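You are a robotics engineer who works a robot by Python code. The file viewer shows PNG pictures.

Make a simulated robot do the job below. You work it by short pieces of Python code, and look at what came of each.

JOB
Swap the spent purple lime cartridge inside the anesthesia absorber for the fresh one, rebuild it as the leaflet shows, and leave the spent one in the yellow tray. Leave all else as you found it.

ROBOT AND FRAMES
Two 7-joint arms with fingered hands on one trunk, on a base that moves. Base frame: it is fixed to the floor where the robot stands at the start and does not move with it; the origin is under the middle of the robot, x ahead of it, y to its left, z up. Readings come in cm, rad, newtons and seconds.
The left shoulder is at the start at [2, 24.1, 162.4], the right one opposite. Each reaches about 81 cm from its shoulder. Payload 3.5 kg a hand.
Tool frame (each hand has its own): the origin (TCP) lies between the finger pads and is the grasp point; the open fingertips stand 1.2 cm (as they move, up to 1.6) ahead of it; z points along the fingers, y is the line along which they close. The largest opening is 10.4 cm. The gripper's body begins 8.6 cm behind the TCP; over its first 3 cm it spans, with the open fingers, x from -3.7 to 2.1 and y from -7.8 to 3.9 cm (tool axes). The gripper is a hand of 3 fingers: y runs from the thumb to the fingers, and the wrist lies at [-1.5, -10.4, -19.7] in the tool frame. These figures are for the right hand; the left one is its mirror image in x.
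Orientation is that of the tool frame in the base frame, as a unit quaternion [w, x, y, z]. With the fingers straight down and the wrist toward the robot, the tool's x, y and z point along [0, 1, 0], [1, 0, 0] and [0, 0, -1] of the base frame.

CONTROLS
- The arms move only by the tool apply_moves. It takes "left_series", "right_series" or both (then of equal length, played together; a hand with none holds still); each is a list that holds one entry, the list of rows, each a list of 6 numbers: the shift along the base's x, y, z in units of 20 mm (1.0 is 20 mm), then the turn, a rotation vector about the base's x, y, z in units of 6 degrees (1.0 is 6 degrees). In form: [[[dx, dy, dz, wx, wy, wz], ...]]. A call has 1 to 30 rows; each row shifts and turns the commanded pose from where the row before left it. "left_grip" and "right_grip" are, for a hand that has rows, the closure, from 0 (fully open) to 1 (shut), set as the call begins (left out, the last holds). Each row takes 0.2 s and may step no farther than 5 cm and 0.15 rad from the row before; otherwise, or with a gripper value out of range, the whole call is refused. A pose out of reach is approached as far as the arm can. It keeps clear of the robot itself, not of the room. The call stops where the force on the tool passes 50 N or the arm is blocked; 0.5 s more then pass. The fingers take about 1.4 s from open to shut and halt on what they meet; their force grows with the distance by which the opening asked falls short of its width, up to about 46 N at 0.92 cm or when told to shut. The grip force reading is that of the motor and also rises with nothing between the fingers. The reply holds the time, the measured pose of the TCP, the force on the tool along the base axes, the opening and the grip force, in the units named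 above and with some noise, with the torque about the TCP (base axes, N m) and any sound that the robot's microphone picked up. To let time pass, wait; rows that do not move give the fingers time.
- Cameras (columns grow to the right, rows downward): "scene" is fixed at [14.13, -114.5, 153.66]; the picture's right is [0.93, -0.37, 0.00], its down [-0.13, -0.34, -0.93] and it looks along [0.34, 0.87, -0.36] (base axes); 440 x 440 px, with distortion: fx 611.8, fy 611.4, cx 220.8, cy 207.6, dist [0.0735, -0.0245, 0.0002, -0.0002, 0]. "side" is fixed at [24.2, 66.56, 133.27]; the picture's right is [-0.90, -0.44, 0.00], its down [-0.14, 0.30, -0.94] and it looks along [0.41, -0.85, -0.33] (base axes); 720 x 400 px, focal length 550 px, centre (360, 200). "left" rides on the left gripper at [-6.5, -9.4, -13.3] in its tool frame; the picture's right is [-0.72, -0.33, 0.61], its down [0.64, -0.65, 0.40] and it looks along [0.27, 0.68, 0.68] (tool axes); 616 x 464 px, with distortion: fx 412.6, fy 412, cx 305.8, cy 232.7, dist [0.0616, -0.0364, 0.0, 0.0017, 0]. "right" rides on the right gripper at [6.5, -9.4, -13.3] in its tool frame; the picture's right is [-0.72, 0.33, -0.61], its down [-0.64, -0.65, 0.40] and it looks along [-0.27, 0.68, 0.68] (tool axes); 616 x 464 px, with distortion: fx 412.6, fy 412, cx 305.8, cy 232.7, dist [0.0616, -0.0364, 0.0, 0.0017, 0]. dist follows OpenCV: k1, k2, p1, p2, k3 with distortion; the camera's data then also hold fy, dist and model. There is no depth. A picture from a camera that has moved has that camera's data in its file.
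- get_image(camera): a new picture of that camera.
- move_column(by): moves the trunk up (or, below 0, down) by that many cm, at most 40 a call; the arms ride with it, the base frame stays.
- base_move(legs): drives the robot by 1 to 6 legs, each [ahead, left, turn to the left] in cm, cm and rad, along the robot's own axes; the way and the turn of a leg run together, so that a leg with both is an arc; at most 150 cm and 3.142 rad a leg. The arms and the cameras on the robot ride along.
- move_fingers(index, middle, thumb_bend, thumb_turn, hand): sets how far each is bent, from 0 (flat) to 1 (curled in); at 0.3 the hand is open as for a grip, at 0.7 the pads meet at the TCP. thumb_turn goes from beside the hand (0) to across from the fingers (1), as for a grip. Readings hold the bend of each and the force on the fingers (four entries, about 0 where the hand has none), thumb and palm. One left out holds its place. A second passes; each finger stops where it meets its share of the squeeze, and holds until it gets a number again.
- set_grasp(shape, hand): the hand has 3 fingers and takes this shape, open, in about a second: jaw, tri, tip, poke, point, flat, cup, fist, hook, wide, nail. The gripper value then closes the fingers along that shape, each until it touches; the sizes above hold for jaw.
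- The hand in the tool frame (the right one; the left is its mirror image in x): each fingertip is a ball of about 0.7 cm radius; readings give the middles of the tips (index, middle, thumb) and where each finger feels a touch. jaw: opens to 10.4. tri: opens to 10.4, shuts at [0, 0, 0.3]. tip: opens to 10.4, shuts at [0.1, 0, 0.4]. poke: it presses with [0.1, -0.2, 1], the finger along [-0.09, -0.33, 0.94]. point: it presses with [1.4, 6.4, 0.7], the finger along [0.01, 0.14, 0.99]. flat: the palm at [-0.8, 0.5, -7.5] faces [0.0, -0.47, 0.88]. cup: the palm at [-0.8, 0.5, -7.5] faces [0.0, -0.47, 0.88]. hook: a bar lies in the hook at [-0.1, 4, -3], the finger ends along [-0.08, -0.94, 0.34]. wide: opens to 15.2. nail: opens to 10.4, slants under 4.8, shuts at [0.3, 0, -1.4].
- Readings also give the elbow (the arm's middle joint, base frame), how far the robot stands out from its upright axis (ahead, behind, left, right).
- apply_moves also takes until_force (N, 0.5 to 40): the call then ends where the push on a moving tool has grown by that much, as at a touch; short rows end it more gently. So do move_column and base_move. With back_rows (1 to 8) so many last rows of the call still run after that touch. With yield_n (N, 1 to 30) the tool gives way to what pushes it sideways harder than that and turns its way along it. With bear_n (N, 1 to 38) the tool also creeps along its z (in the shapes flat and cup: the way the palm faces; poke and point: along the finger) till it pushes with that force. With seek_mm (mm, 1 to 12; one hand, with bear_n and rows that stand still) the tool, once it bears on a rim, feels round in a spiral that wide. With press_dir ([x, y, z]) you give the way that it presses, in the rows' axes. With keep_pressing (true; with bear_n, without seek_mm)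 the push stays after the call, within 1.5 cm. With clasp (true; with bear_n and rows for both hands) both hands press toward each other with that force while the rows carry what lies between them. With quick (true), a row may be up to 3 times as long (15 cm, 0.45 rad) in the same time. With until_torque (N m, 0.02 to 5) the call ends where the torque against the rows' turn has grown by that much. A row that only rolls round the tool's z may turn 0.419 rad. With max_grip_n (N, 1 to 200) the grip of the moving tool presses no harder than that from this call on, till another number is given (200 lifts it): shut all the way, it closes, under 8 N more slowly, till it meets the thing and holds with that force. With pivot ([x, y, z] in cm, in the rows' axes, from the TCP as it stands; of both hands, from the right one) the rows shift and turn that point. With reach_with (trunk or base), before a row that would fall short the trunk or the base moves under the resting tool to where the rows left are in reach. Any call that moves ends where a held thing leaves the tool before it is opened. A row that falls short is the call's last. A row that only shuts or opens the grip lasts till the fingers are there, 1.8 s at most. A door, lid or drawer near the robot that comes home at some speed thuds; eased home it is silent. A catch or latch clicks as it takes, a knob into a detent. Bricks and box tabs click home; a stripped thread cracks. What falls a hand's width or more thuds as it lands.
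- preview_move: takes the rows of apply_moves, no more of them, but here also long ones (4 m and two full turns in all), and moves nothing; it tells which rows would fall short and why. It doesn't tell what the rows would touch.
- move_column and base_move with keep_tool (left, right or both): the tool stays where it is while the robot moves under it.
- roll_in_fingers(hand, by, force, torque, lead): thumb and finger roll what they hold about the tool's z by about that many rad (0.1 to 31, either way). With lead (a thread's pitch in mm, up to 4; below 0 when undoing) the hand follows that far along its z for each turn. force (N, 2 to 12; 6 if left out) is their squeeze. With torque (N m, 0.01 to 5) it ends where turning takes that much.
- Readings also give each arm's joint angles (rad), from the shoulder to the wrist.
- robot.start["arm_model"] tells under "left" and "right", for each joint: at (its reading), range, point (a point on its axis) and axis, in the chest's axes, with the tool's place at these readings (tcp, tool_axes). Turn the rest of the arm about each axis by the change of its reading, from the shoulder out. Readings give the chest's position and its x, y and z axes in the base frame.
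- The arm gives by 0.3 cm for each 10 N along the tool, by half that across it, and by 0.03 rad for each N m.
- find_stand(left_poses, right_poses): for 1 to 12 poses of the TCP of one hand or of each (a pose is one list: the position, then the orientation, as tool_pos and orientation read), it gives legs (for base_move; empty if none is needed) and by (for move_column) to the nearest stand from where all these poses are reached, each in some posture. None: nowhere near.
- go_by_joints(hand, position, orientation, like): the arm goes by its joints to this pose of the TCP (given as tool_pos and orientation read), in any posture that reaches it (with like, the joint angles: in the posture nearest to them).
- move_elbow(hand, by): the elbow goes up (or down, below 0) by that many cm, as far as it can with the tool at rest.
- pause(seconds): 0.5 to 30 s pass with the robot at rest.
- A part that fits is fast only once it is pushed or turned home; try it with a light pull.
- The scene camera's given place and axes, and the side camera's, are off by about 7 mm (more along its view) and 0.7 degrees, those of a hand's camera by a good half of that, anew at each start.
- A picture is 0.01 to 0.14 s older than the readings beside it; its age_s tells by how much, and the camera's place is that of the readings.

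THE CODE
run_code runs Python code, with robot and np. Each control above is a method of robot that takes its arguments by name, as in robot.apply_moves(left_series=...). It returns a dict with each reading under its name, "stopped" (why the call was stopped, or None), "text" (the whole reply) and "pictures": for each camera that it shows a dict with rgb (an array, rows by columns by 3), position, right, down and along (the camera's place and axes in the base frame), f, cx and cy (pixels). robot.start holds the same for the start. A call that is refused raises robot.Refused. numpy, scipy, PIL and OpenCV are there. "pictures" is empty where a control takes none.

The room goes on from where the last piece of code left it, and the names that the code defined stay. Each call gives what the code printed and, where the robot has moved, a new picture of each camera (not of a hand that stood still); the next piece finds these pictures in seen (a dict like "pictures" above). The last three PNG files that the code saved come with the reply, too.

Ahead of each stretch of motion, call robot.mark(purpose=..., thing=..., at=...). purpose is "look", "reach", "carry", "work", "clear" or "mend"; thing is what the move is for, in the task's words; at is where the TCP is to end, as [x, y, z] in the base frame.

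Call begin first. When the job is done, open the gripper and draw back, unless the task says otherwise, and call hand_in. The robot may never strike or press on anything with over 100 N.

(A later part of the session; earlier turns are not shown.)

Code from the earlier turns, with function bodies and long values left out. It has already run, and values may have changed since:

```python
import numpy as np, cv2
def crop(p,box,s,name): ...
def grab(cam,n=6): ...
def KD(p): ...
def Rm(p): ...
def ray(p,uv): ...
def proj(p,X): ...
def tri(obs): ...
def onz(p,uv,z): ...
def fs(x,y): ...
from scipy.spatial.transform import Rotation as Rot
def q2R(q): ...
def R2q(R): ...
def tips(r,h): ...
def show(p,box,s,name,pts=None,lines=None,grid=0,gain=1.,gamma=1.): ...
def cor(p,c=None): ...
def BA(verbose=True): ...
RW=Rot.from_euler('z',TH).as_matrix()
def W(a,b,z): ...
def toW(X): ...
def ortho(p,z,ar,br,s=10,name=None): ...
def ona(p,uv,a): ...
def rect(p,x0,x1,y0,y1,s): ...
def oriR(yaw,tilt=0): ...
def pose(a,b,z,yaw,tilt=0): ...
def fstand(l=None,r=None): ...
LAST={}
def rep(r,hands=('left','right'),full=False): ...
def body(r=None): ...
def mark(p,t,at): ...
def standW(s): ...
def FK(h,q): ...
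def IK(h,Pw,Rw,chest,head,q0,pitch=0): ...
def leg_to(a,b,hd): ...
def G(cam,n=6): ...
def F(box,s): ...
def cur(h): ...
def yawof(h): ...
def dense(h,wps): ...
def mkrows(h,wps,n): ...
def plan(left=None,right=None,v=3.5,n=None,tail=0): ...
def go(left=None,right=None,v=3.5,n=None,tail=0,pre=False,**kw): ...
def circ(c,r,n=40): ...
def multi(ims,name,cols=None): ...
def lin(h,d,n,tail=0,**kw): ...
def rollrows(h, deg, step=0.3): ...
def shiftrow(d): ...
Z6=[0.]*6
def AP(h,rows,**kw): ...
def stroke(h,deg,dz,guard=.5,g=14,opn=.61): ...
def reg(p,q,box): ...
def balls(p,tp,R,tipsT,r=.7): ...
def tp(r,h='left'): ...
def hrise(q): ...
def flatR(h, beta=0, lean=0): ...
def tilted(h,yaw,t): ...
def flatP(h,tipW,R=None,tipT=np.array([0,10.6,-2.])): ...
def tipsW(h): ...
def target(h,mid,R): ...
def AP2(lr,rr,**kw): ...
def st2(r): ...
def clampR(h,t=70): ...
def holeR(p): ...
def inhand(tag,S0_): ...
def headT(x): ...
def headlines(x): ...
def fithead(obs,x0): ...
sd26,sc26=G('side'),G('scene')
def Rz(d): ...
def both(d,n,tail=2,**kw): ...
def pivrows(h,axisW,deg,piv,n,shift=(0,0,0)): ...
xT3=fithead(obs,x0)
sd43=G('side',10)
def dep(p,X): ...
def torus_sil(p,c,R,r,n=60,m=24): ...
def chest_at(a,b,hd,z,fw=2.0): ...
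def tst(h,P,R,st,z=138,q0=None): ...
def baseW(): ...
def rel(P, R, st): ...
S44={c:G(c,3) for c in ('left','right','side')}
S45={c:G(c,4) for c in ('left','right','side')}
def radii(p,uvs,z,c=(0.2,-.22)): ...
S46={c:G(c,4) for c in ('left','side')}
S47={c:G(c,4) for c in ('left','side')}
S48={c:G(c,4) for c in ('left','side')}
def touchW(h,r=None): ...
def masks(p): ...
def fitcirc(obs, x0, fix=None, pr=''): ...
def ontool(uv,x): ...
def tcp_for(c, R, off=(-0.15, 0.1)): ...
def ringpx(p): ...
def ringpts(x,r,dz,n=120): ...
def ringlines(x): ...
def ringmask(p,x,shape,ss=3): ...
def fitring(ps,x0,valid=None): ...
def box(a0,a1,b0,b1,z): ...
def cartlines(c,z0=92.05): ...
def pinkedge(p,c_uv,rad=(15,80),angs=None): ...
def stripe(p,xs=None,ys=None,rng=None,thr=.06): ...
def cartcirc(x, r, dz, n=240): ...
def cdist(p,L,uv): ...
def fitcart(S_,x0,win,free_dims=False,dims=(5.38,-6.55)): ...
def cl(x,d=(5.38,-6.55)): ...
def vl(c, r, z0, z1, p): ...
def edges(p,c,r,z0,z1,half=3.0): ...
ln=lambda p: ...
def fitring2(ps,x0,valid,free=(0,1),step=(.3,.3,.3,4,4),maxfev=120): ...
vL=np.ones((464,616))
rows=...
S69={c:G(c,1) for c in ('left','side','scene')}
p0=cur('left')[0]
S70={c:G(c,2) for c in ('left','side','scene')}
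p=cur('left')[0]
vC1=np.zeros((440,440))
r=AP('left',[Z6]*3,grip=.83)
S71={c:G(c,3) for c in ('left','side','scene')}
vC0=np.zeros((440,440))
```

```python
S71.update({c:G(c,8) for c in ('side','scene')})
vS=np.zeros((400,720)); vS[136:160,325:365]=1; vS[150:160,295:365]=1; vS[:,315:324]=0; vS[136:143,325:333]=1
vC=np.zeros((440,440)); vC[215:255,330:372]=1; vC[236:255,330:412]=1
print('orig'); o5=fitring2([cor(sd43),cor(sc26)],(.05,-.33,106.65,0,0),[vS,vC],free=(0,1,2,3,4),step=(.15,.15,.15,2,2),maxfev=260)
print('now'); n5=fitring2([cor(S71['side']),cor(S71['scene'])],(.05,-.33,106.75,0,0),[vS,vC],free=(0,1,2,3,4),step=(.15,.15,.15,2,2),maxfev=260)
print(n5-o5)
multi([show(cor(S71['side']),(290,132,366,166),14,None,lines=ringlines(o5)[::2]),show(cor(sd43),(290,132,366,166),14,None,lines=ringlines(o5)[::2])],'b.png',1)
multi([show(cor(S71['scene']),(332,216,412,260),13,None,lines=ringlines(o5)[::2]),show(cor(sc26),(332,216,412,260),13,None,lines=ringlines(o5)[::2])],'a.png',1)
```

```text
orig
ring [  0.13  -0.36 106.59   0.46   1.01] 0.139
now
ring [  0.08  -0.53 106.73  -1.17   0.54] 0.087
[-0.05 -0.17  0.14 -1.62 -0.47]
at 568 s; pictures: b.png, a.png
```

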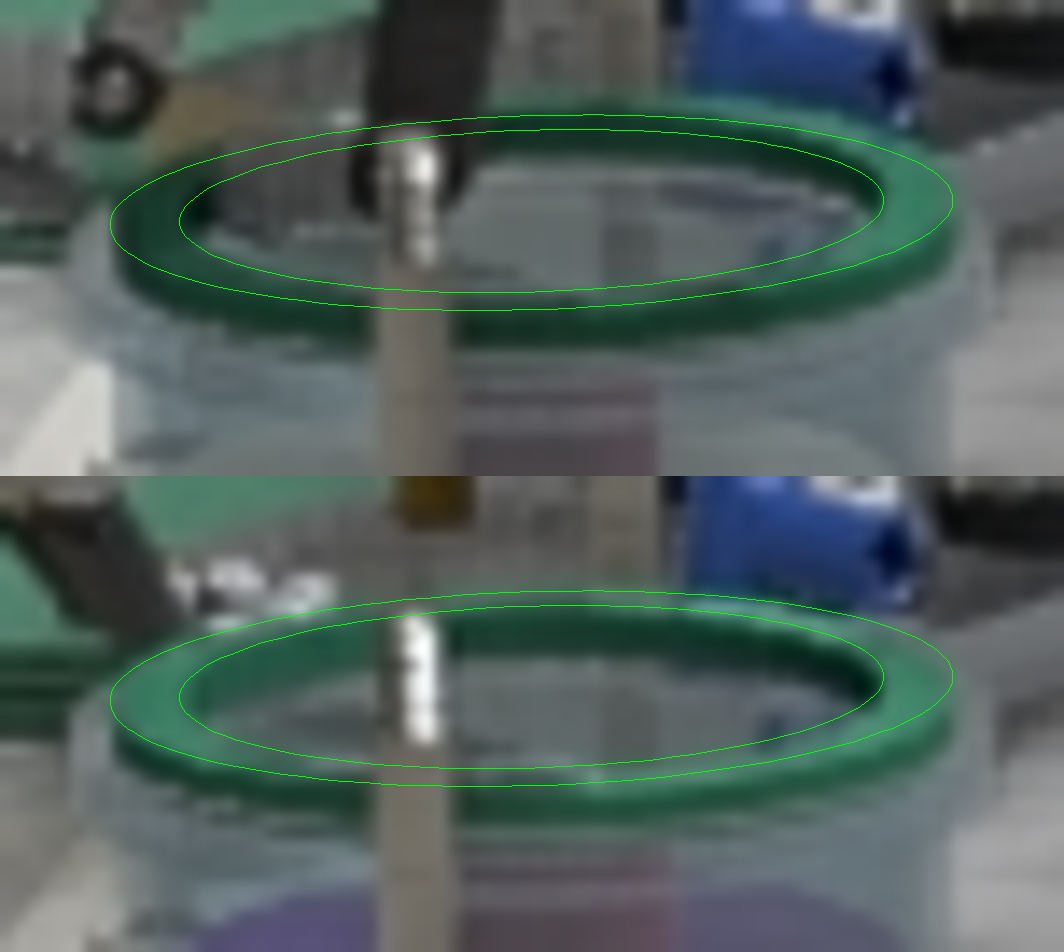

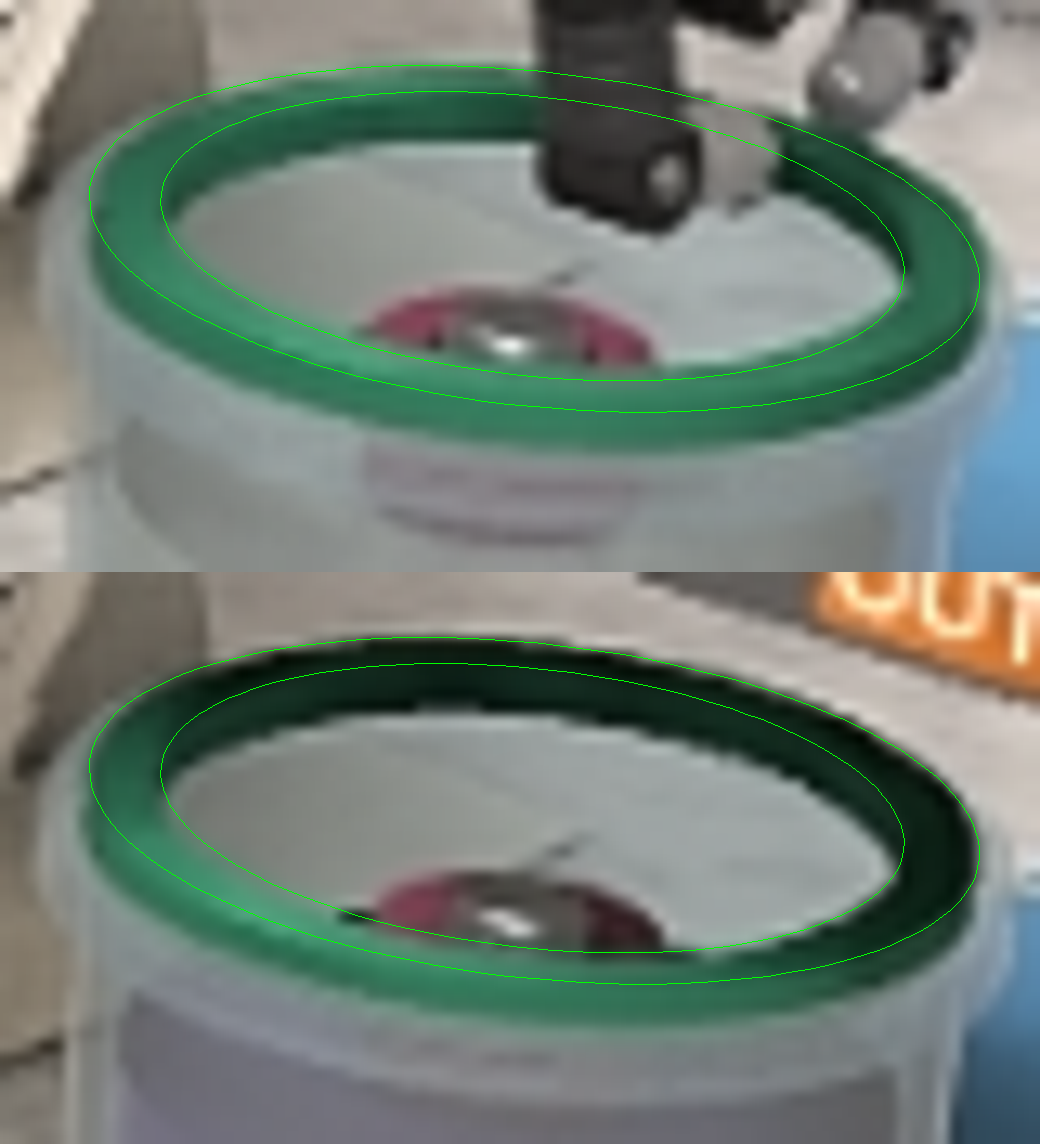

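```python
mark('mend','upper gasket',W(4.65,3.8,105.5))
Rg=oriR(0,-2)
r=go(left=[(5.5,1.4,105.6,Rg),(4.65,3.0,105.5,Rg)],v=1.0,left_grip=.72); tp(r); print(tipsW('left'))
r=AP('left',[shiftrow((0,.13,0))]*10,until_force=1.5); tp(r); print(touchW('left',r))
S72={c:G(c,6) for c in ('side','scene')}; S72['left']=G('left',2)
vC=np.zeros((440,440)); vC[228:255,330:350]=1; vC[236:255,330:412]=1; vC[224:255,392:412]=1
vS=np.zeros((400,720)); vS[136:160,336:365]=1; vS[152:160,325:365]=1
print('orig'); o5=fitring2([cor(sd43),cor(sc26)],(.05,-.33,106.65,0,0),[vS,vC],free=(0,1,2,3,4),step=(.15,.15,.15,2,2),maxfev=220)
print('now'); n5=fitring2([cor(S72['side']),cor(S72['scene'])],(.05,-.33,106.65,0,0),[vS,vC],free=(0,1,2,3,4),step=(.15,.15,.15,2,2),maxfev=220)
print(n5-o5)
multi([show(cor(S72['side']),(290,132,366,166),14,None,lines=ringlines(o5)[::2]),show(cor(sd43),(290,132,366,166),14,None,lines=ringlines(o5)[::2])],'b.png',1)
multi([show(cor(S72['scene']),(332,216,412,260),13,None,lines=ringlines(o5)[::2]),show(cor(sc26),(332,216,412,260),13,None,lines=ringlines(o5)[::2])],'a.png',1)
```

```text
t 570.0 stopped: None
  left W [  4.67   3.04 105.47] yaw 0.1 z [ 0.03  0.   -1.  ] F [ 0.75  1.1  -1.1 ] M [-0.01 -0.01 -0.01] gap 2.87 grip 0.0 ff [0.1, 0.1, 0.1, 0.0, 0.0, 0.1] q [1.11, 0.103, -1.477, 1.449, 0.433, -1.356, 1.333] elb [-17.76  29.89 126.68]
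  KEYS {"left joints allow a turn about the tool's z of": [1.92, -1.047]}
    tips [[-0.22, 2.19, -1.32], [0.98, -0.35, -4.81], [-0.22, -2.14, -1.52]] ff [0.1, 0.1, 0.1, 0.0, 0.0, 0.1] touch None mean [0. 0. 0.]
[[  6.82   2.82 106.86]
 [  4.16   4.01 110.27]
 [  2.49   2.81 106.92]]
t572.4 [  4.57   4.23 105.53] yaw 0.1 F [-0.35 -0.08 -0.1 ] M [0.02 0.02 0.03] gap 2.92 g 0.1 q [ 1.11  0.14 -1.47  1.49  0.43 -1.36  1.33]   []
    tips [[-0.22, 2.19, -1.32], [0.98, -0.35, -4.81], [-0.22, -2.14, -1.52]] ff [0.1, 0.0, 0.0, 0.0, 0.8, 0.0] touch [None, None, [0.13, -1.62, -0.79]] mean [0. 0. 0.]
[None, None, array([  2.92,   4.36, 106.27])]
orig
ring [  0.16  -0.26 106.58   0.76   1.13] 0.109
now
ring [  0.27  -0.12 106.58   1.26   0.77] 0.127
[ 0.1   0.14 -0.01  0.5  -0.36]
at 572 s; pictures: scene, left, side, b.png, a.png
```

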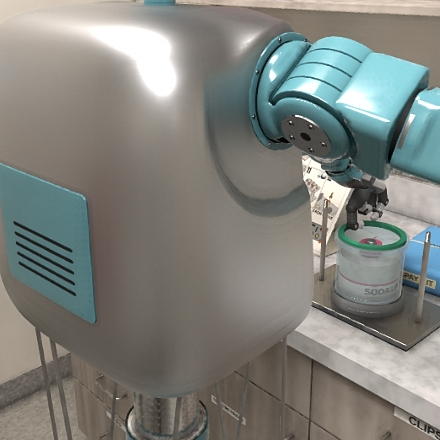

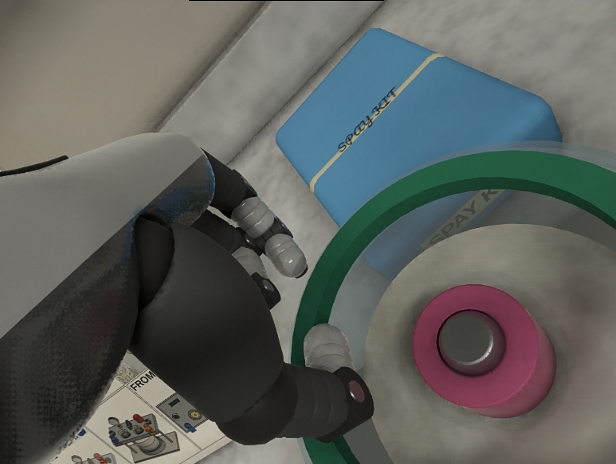

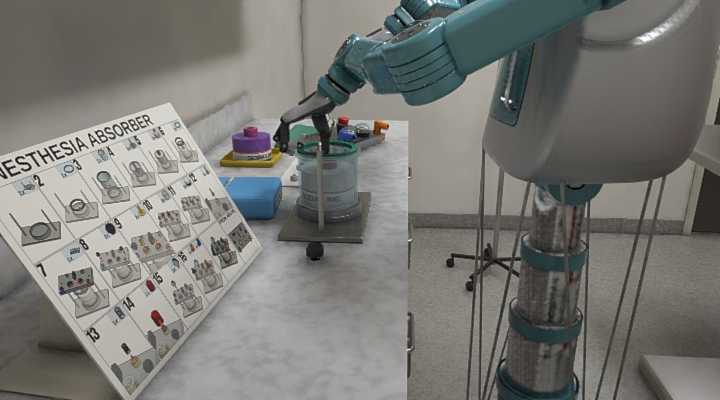

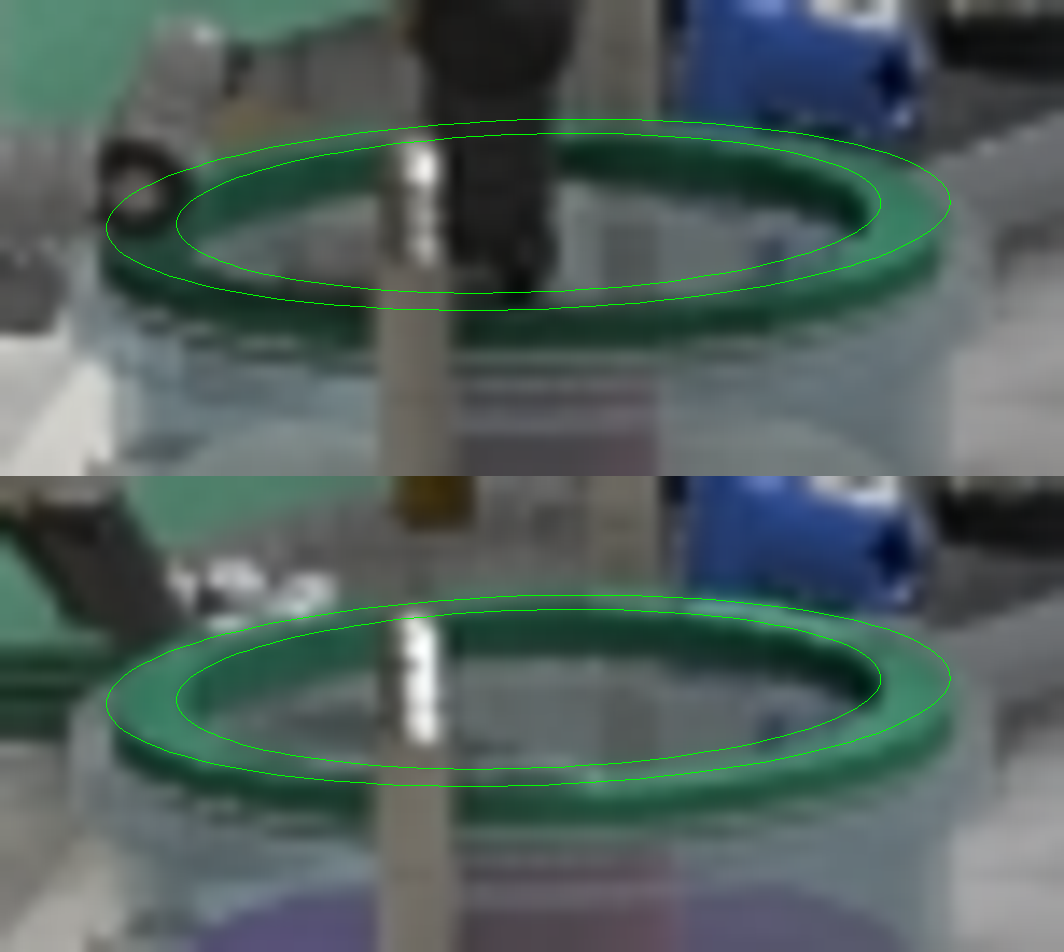

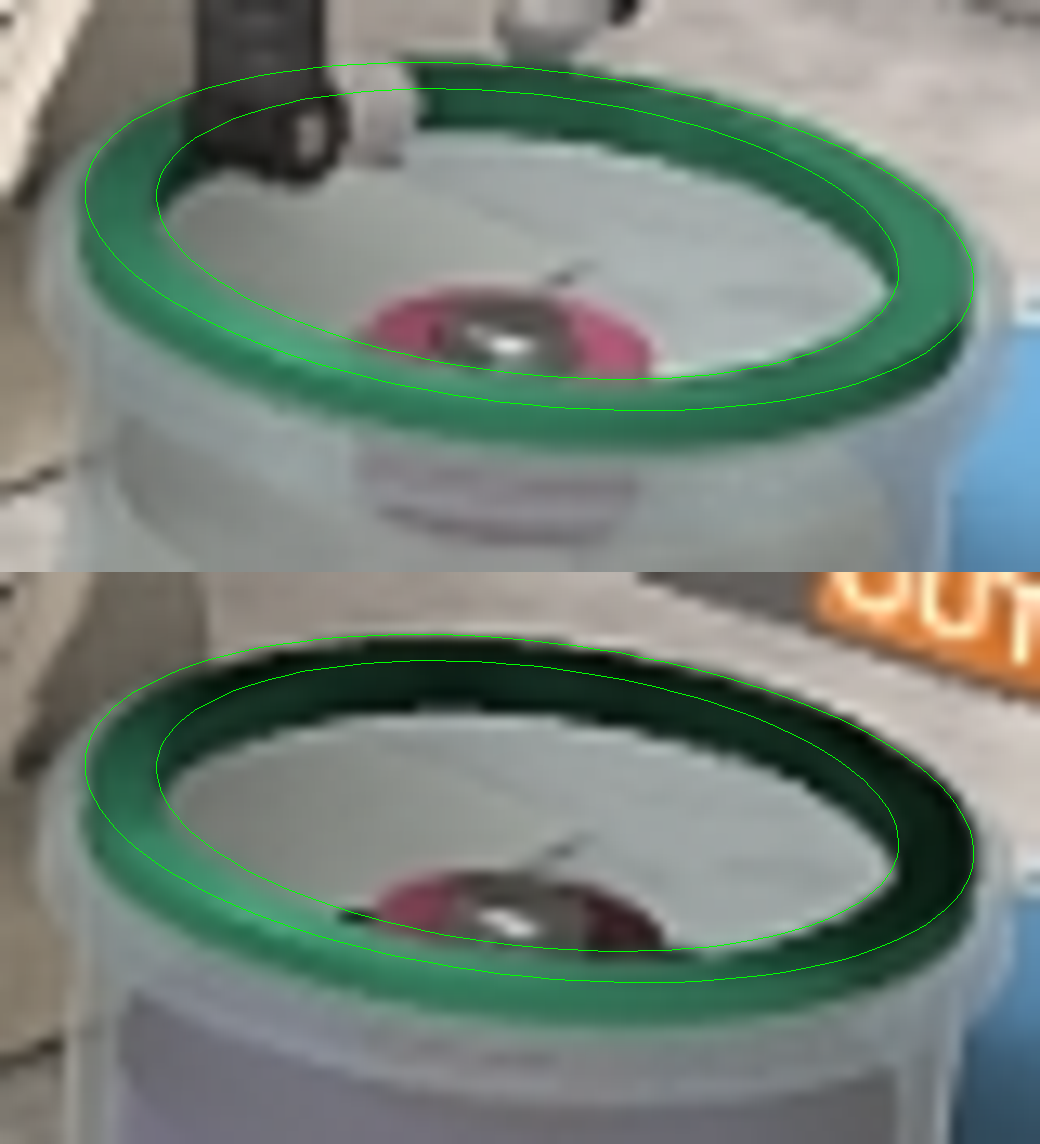

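```python
mark('clear','upper gasket',W(3.5,3,114))
r=AP('left',[shiftrow((-.1,-.3,0)),shiftrow((-.15,-.5,0)),shiftrow((-.15,-.4,.1)),shiftrow((-.1,-.1,.5)),shiftrow((-.1,0,1.2)),shiftrow((-.1,0,1.8)),shiftrow((-.1,0,2.0)),shiftrow((-.1,0,1.8)),shiftrow((-.1,0,1.0))]); tp(r)
S73={c:G(c,8) for c in ('side','scene')}; S73['left']=G('left',2)
vC=np.zeros((440,440)); vC[228:255,330:412]=1
vS=np.zeros((400,720)); vS[136:160,325:365]=1; vS[148:160,295:314]=1
print('orig'); o5=fitring2([cor(sd43),cor(sc26)],(.05,-.33,106.65,0,0),[vS,vC],free=(0,1,2,3,4),step=(.15,.15,.15,2,2),maxfev=220)
print('now'); n5=fitring2([cor(S73['side']),cor(S73['scene'])],(.05,-.33,106.65,0,0),[vS,vC],free=(0,1,2,3,4),step=(.15,.15,.15,2,2),maxfev=220)
print(n5-o5)
print('rods/base',reg(sd43,S73['side'],(278,205,370,245)),'canister wall',reg(sd43,S73['side'],(354,146,366,200)))
multi([show(cor(S73['side']),(290,132,366,166),14,None,lines=ringlines(o5)[::2]),show(cor(sd43),(290,132,366,166),14,None,lines=ringlines(o5)[::2])],'b.png',1)
multi([show(cor(S73['scene']),(332,216,412,260),13,None,lines=ringlines(o5)[::2]),show(cor(sc26),(332,216,412,260),13,None,lines=ringlines(o5)[::2])],'a.png',1)
```

```text
t574.7 [  3.39   2.95 114.1 ] yaw 0.1 F [0.39 0.17 0.  ] M [-0.    0.02  0.01] gap 2.94 g 0.1 q [ 1.24  0.13 -1.39  1.62  0.56 -1.55  1.32]   []
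    tips [[-0.25, 2.04, -1.46], [0.98, -0.35, -4.81], [-0.22, -2.14, -1.52]] ff [0.1, 0.0, 0.0, 0.0, 0.0, 0.0] touch None mean [0. 0. 0.]
orig
ring [  0.1   -0.31 106.6    0.76   0.59] 0.121
now
ring [  0.25  -0.14 106.63   1.23   0.01] 0.118
[ 0.15  0.17  0.03  0.47 -0.58]
rods/base [0.05 0.42] canister wall [-0.23 -0.16]
at 575 s; pictures: scene, left, side, b.png, a.png
```

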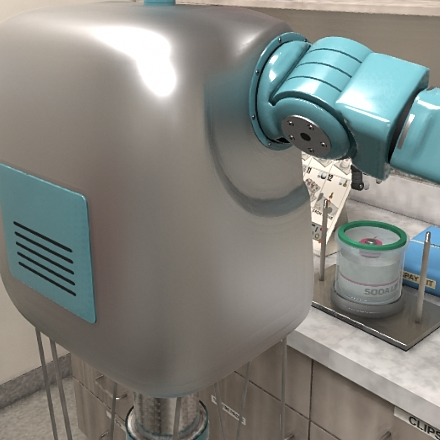

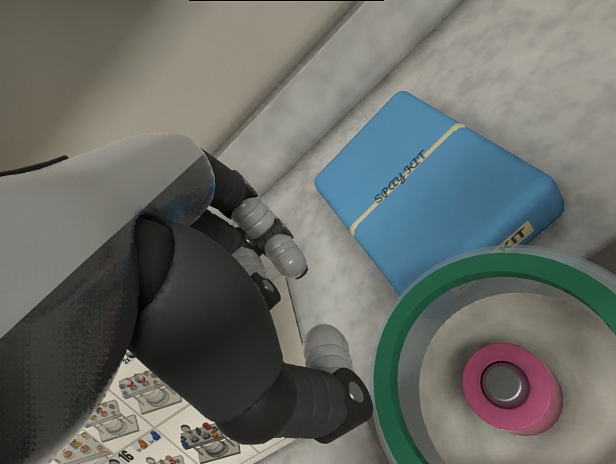

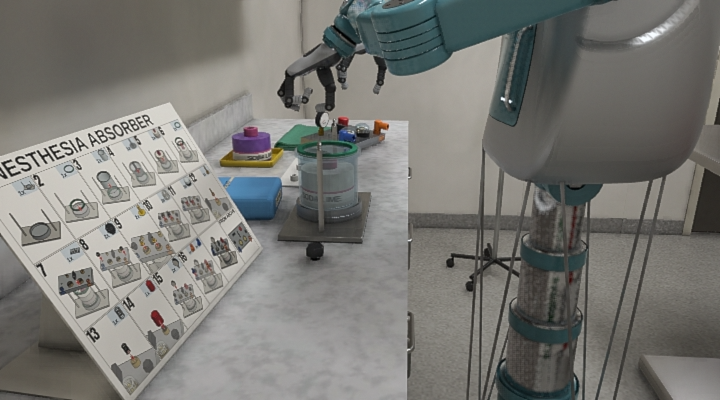

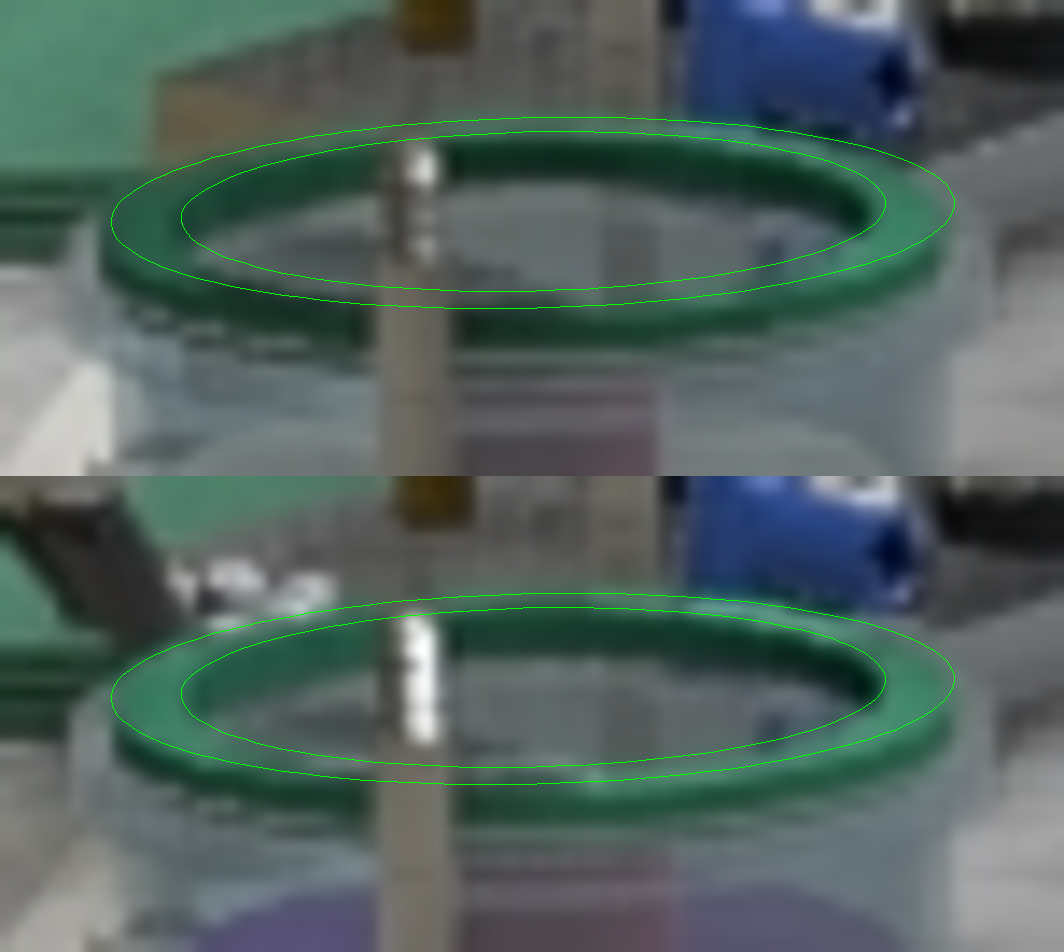

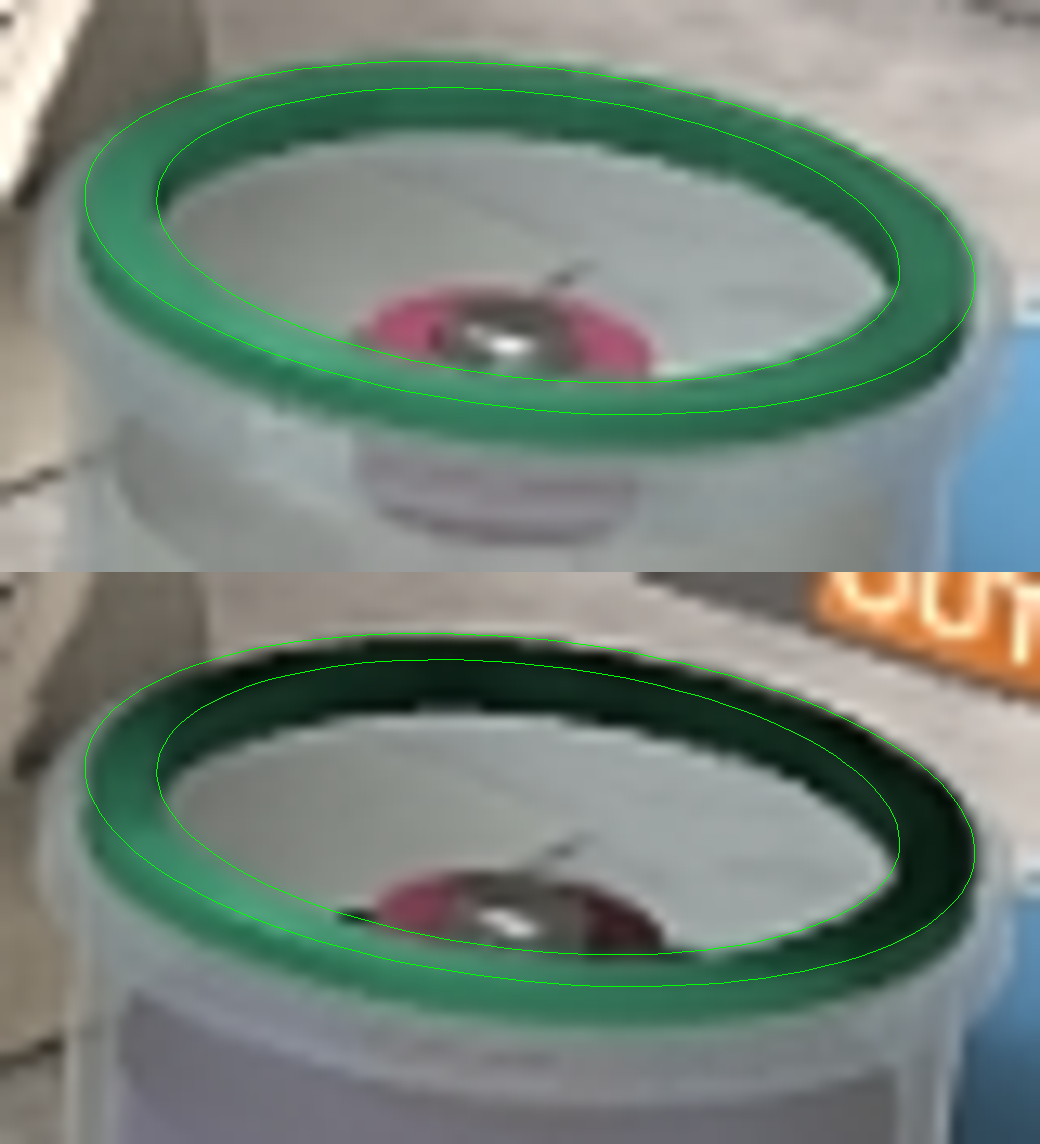

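```python
v=np.ones((464,616)); v[:,:374]=0; v[:200]=0
x73=fitring2([cor(S73['left'])],(.2,-.2,106.58,0,0),[v],free=(0,1,3,4),step=(.15,.15,.15,2,2))
show(cor(S73['left']),(356,224,616,464),4,'c.png',gamma=.7)
show(cor(S44['left']),(260,150,600,464),3.4,'a.png',lines=headlines(xT3),gamma=.7,grid=20)
show(cor(S44['right']),(0,100,360,464),3.2,'b.png',lines=headlines(xT3),gamma=.7,grid=20)
print('head moved?',reg(S44['side'],S73['side'],(338,116,392,140)))
```

```text
ring [  0.23  -0.12 106.58   0.84   0.06] 0.003
head moved? [0.04 0.01]
at 575 s; pictures: c.png, a.png, b.png
```

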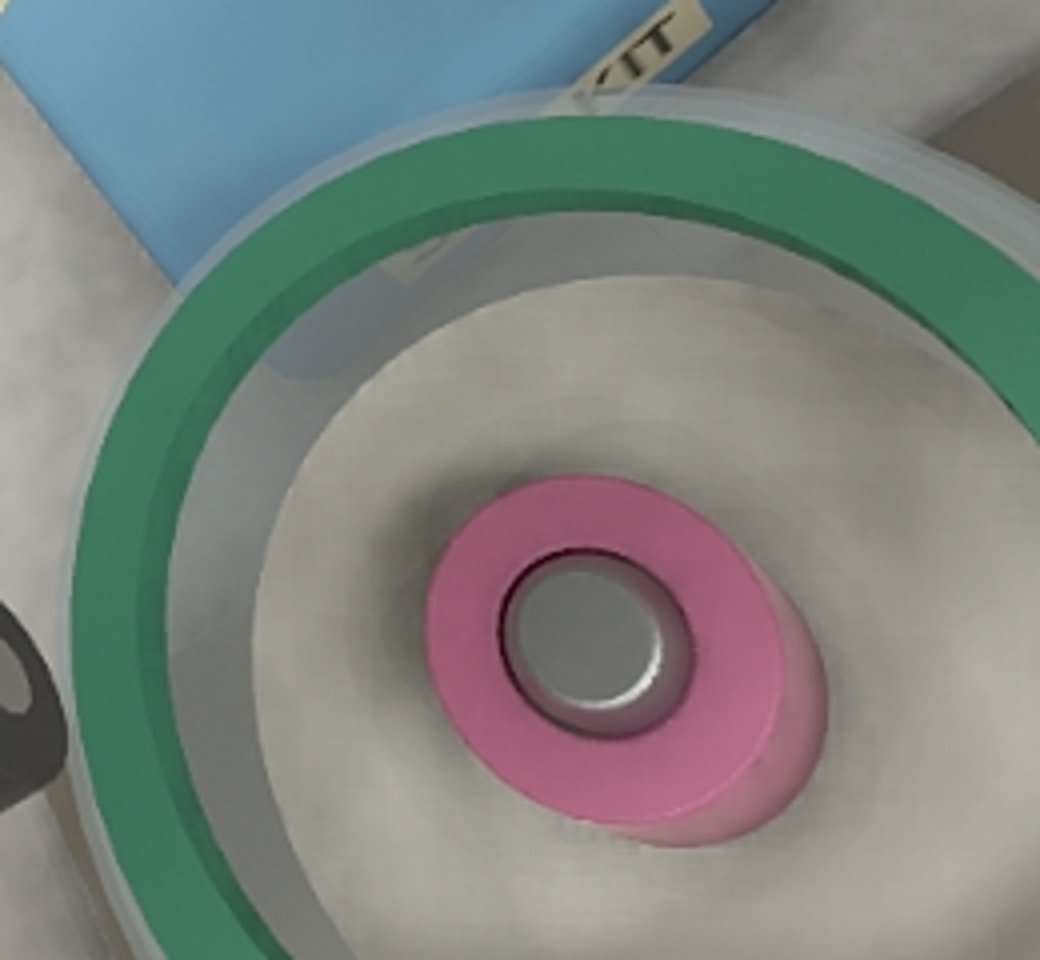

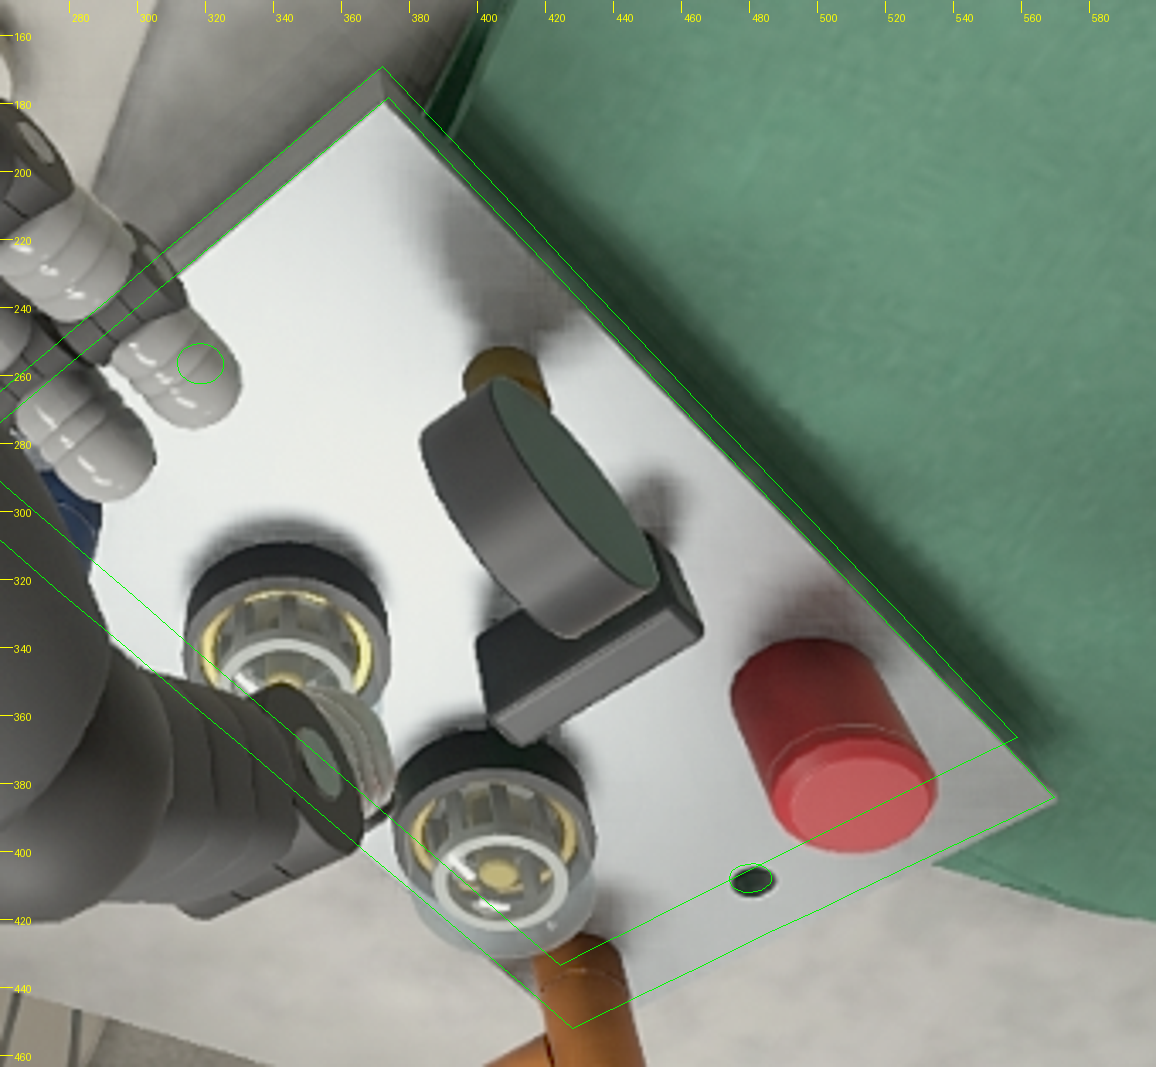

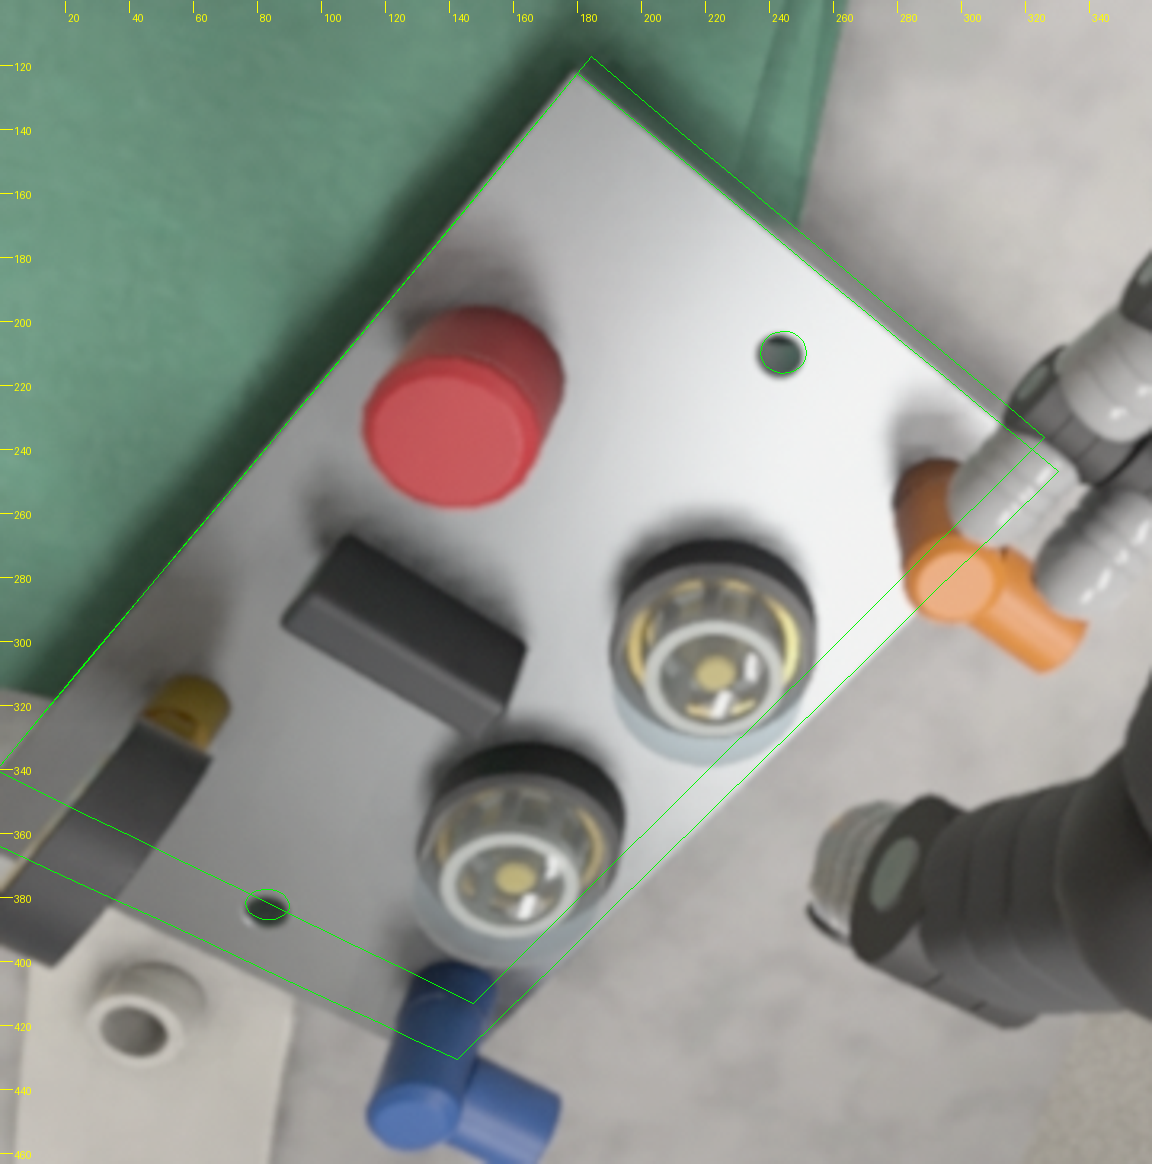

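```python
for nm,S_,xm in (('S45',S45,420),('S46',S46,378),('S47',S47,378),('S48',S48,378),('S71',S71,378),('S72',S72,378),('S73',S73,374)):
    v=np.ones((464,616)); v[:,:xm]=0
    if nm=='S72': v[:300,305:]=1
    elif nm!='S73' and nm!='S45': v[445:,:300]=1
    print(nm,end=' '); fitring2([cor(S_['left'])],(.1,-.25,106.58,0,0),[v],free=(0,1,2,3,4),step=(.15,.15,.15,2,2),maxfev=300)
print(LAST['clock'])
```

```text
S45 ring [  0.14  -0.3  106.57   0.28   0.94] 0.001
S46 ring [ -0.01  -0.39 106.57   0.58  -1.01] 0.001
S47 ring [  0.11  -0.34 106.55   0.56  -0.6 ] 0.001
S48 ring [  0.04  -0.34 106.62   0.27  -0.53] 0.001
S71 ring [  0.12  -0.41 106.76  -1.14  -0.42] 0.001
S72 ring [  0.12  -0.07 106.56  -0.03  -0.94] 0.001
S73 ring [  0.12  -0.13 106.65   0.58  -1.12] 0.003
574.7
at 575 s; pictures: none, as the robot has not moved
```

```python
Ch=np.array([3.8,-60.6,0]); YH=-26.2
Qh=Rot.from_euler('z',np.radians(YH)).as_matrix(); UH,VH=Qh[:,0],Qh[:,1]
def HW(u,v,z): return Ch+UH*u+VH*v+np.array([0,0,z])
def cR(h,t=60): return Qh@clampR(h,t)
print(cR('left')[:,2]@RW,cR('right')[:,2]@RW,HW(2.7,14.3,0),HW(-2.55,-14.3,0))
pL=cor(S44['left']); print('sockets',toW(onz(pL,(122,125),93.9)),toW(onz(pL,(249,168),93.9)),toW(onz(pL,(265,168),93.9)),toW(onz(cor(S44['right']),(41,422),93.9)),toW(onz(cor(S44['right']),(56,422),93.9)))
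mark('reach','head of the absorber',W(*HW(2.7,11.1,95.9)))
TS=(-46.6,-45.7,-26.5)
leg=leg_to(*TS); print(leg)
r=robot.base_move(legs=[leg]); rep(r); body()
r=robot.set_grasp(shape='jaw',hand='left'); LAST.update({k:v for k,v in r.items() if k!='pictures'})
wl=[(*HW(2.7,14.6,111.5),cR('left'))]; wr=[(*HW(-2.55,-14.6,111.3),cR('right'))]
go(wl,wr,pre=True)
```

```text
[-0.38 -0.78 -0.5 ] [ 0.38  0.78 -0.5 ] [ 12.54 -48.96   0.  ] [ -4.8 -72.3   0. ]
sockets [ 12.52 -33.22  93.9 ] [ 12.69 -43.35  93.9 ] [ 13.12 -44.56  93.9 ] [ 12.41 -42.52  93.9 ] [ 11.03 -42.9   93.9 ]
[8.298920669483161, -49.33279283966728, -0.5384491395402832]
t 577.7 stopped: None
  left W [ -5.09 -71.09 114.01] yaw -30.9 z [ 0.03 -0.02 -1.  ] F [0.83 0.21 0.4 ] M [-0.02  0.02  0.01] gap 2.94 grip 0.2 ff [0.2, 0.0, 0.0, 0.0, 0.0, 0.0] q [1.237, 0.127, -1.393, 1.618, 0.559, -1.548, 1.319] elb [ -7.33 -36.73 130.65]
  right W [-24.79 -87.85 116.27] yaw -28.7 z [ 0.13 -0.07 -0.99] F [-0.69  0.16  1.1 ] M [-0.03 -0.05  0.  ] gap 5.72 grip 0.0 ff [0.1, 0.0, 0.0, 0.0, 0.0, 0.1] q [0.635, 1.299, -0.829, 2.492, 0.548, -1.306, 1.21] elb [-61.5  -96.86 133.58]
chest [-46.02 -45.67 140.58] [[0.9952, -0.0955, -0.0227], [0.0955, 0.9954, -0.0008], [0.0226, -0.0014, 0.9997]] out [54.9, 24.0, 30.9, 59.2] travel [-50.0, 25.4] base [-46.71 -45.77   0.  ] -26.814424812122525
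every row is in reach
left fingertips at the last pose, as now bent (base frame): [[107.5, -65.8, 106.2], [105.8, -65.7, 106.2], [106.5, -71.5, 116.6]]
right fingertips at the last pose, as now bent (base frame): [[99.5, -98.4, 107.9], [97.8, -98.2, 107.9], [99.2, -94.8, 114.3]]
at 579 s; pictures: scene, right, left, side
```

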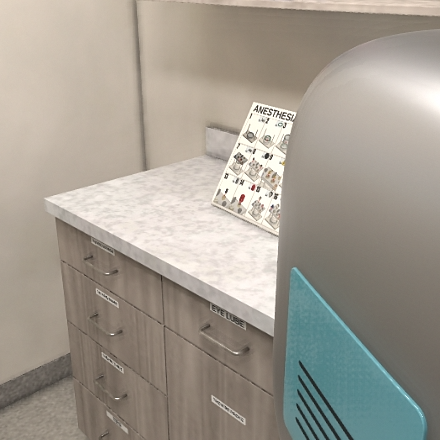

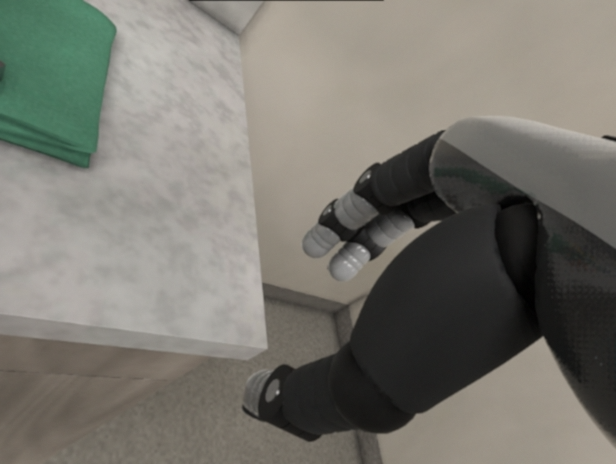

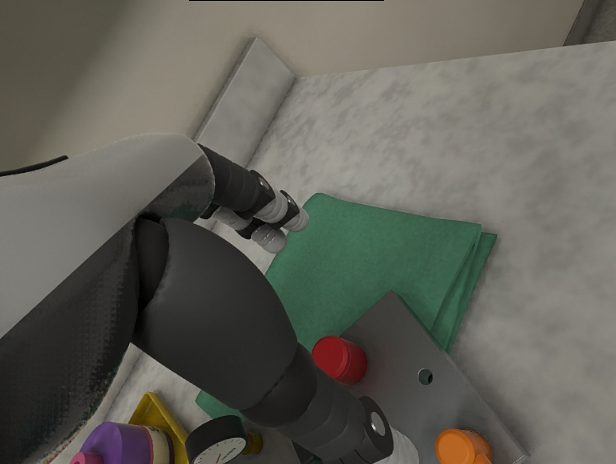

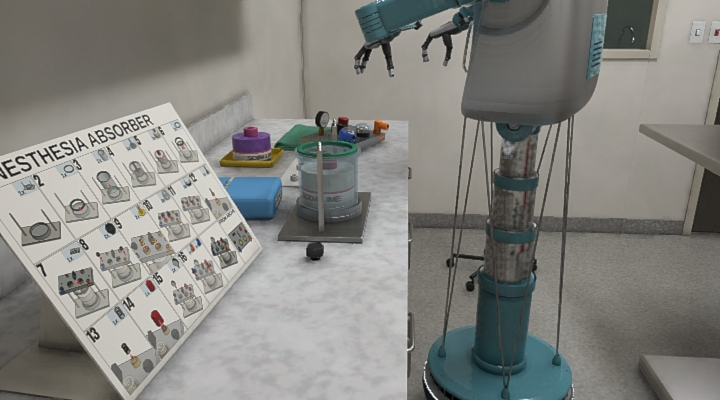

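```python
wl=[(*HW(3.6,13.5,111.5),cR('left'))]; wr=[(*HW(-2.55,-13.6,110.8),cR('right'))]
r=go(wl,wr,left_grip=.6,right_grip=.6)
r=robot.move_column(by=-12); st2(r); body()
S74={c:G(c,3) for c in ('left','right')}
multi([show(cor(S74['left']),(120,140,616,464),1.8,None,lines=headlines(xT3),gamma=.7),show(cor(S74['right']),(0,100,496,424),1.8,None,lines=headlines(xT3),gamma=.7)],'a.png',1)
def inH(x,P):
    Rr=Rot.from_rotvec(np.radians(x[3:])).as_matrix(); return (np.array(P)-x[:3])@Rr
for h in ('left','right'): print(h,inH(xT3,cur(h)[0]),inH(xT3,tipsW(h)),LAST[h+'_finger_gap'],LAST[h+'_joint angles'])
```

```text
t 585.0 stopped: None
  left W [ 12.9  -49.98 111.55] yaw 64.2 z [-0.38 -0.78 -0.5 ] F [-0.21  0.29  0.  ] M [-0.02  0.01  0.03] gap 4.06 grip 0.0 ff [0.0, 0.0, 0.0, 0.1, 0.1, 0.0] q [0.993, 0.541, -0.656, 1.049, 1.236, -1.649, 1.833] elb [ -6.43 -23.15 127.52]
  right W [ -4.3  -71.65 110.86] yaw -115.9 z [ 0.38  0.78 -0.5 ] F [ 0.09  0.5  -0.2 ] M [-0.01 -0.01 -0.01] gap 4.25 grip 0.1 ff [0.0, 0.1, 0.0, 0.0, 0.0, 0.1] q [0.819, 0.269, -0.649, 1.44, 1.004, -1.693, 2.267] elb [-37.56 -83.9  121.88]
  KEYS {"left joints allow a turn about the tool's z of": [2.443, -0.349], "right joints allow a turn about the tool's z of": [1.047, -1.745]}
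t587.1  {}
   left [ 12.94 -50.13  99.5 ] z [-0.38 -0.78 -0.5 ] F [ 0.01 -0.54 -0.4 ] ff [0.0, 0.1] tips [ 13.95 -49.45  96.77] [ 12.4  -48.78  97.  ] touch
   right [ -4.54 -71.56  98.93] z [ 0.39  0.78 -0.5 ] F [-0.41  0.05 -0.6 ] ff [0.0, 0.1] tips [ -4.45 -72.8   96.35] [ -5.98 -71.99  96.26] touch
chest [-44.55 -46.77 128.7 ] [[0.9929, -0.0955, -0.0716], [0.0958, 0.9954, 0.0], [0.0712, -0.0069, 0.9974]] out [63.6, 24.0, 43.5, 33.4] travel [-38.0, 37.4] base [-46.88 -45.39   0.  ] -26.527945914557115
left [ 4.17 13.66  2.73] [[ 4.46 14.64 -0.08]
 [ 2.82 14.57  0.34]
 [ 4.47 12.11  5.01]] 4.06 [0.904, 0.463, -0.367, 1.182, 1.018, -1.806, 1.827]
right [ -2.05 -13.28   3.61] [[ -1.73 -14.43   1.  ]
 [ -3.46 -14.37   1.12]
 [ -1.75 -11.51   5.87]] 4.25 [0.728, 0.136, -0.421, 1.546, 0.787, -1.871, 2.19]
at 587 s; pictures: scene, right, left, side, a.png
```

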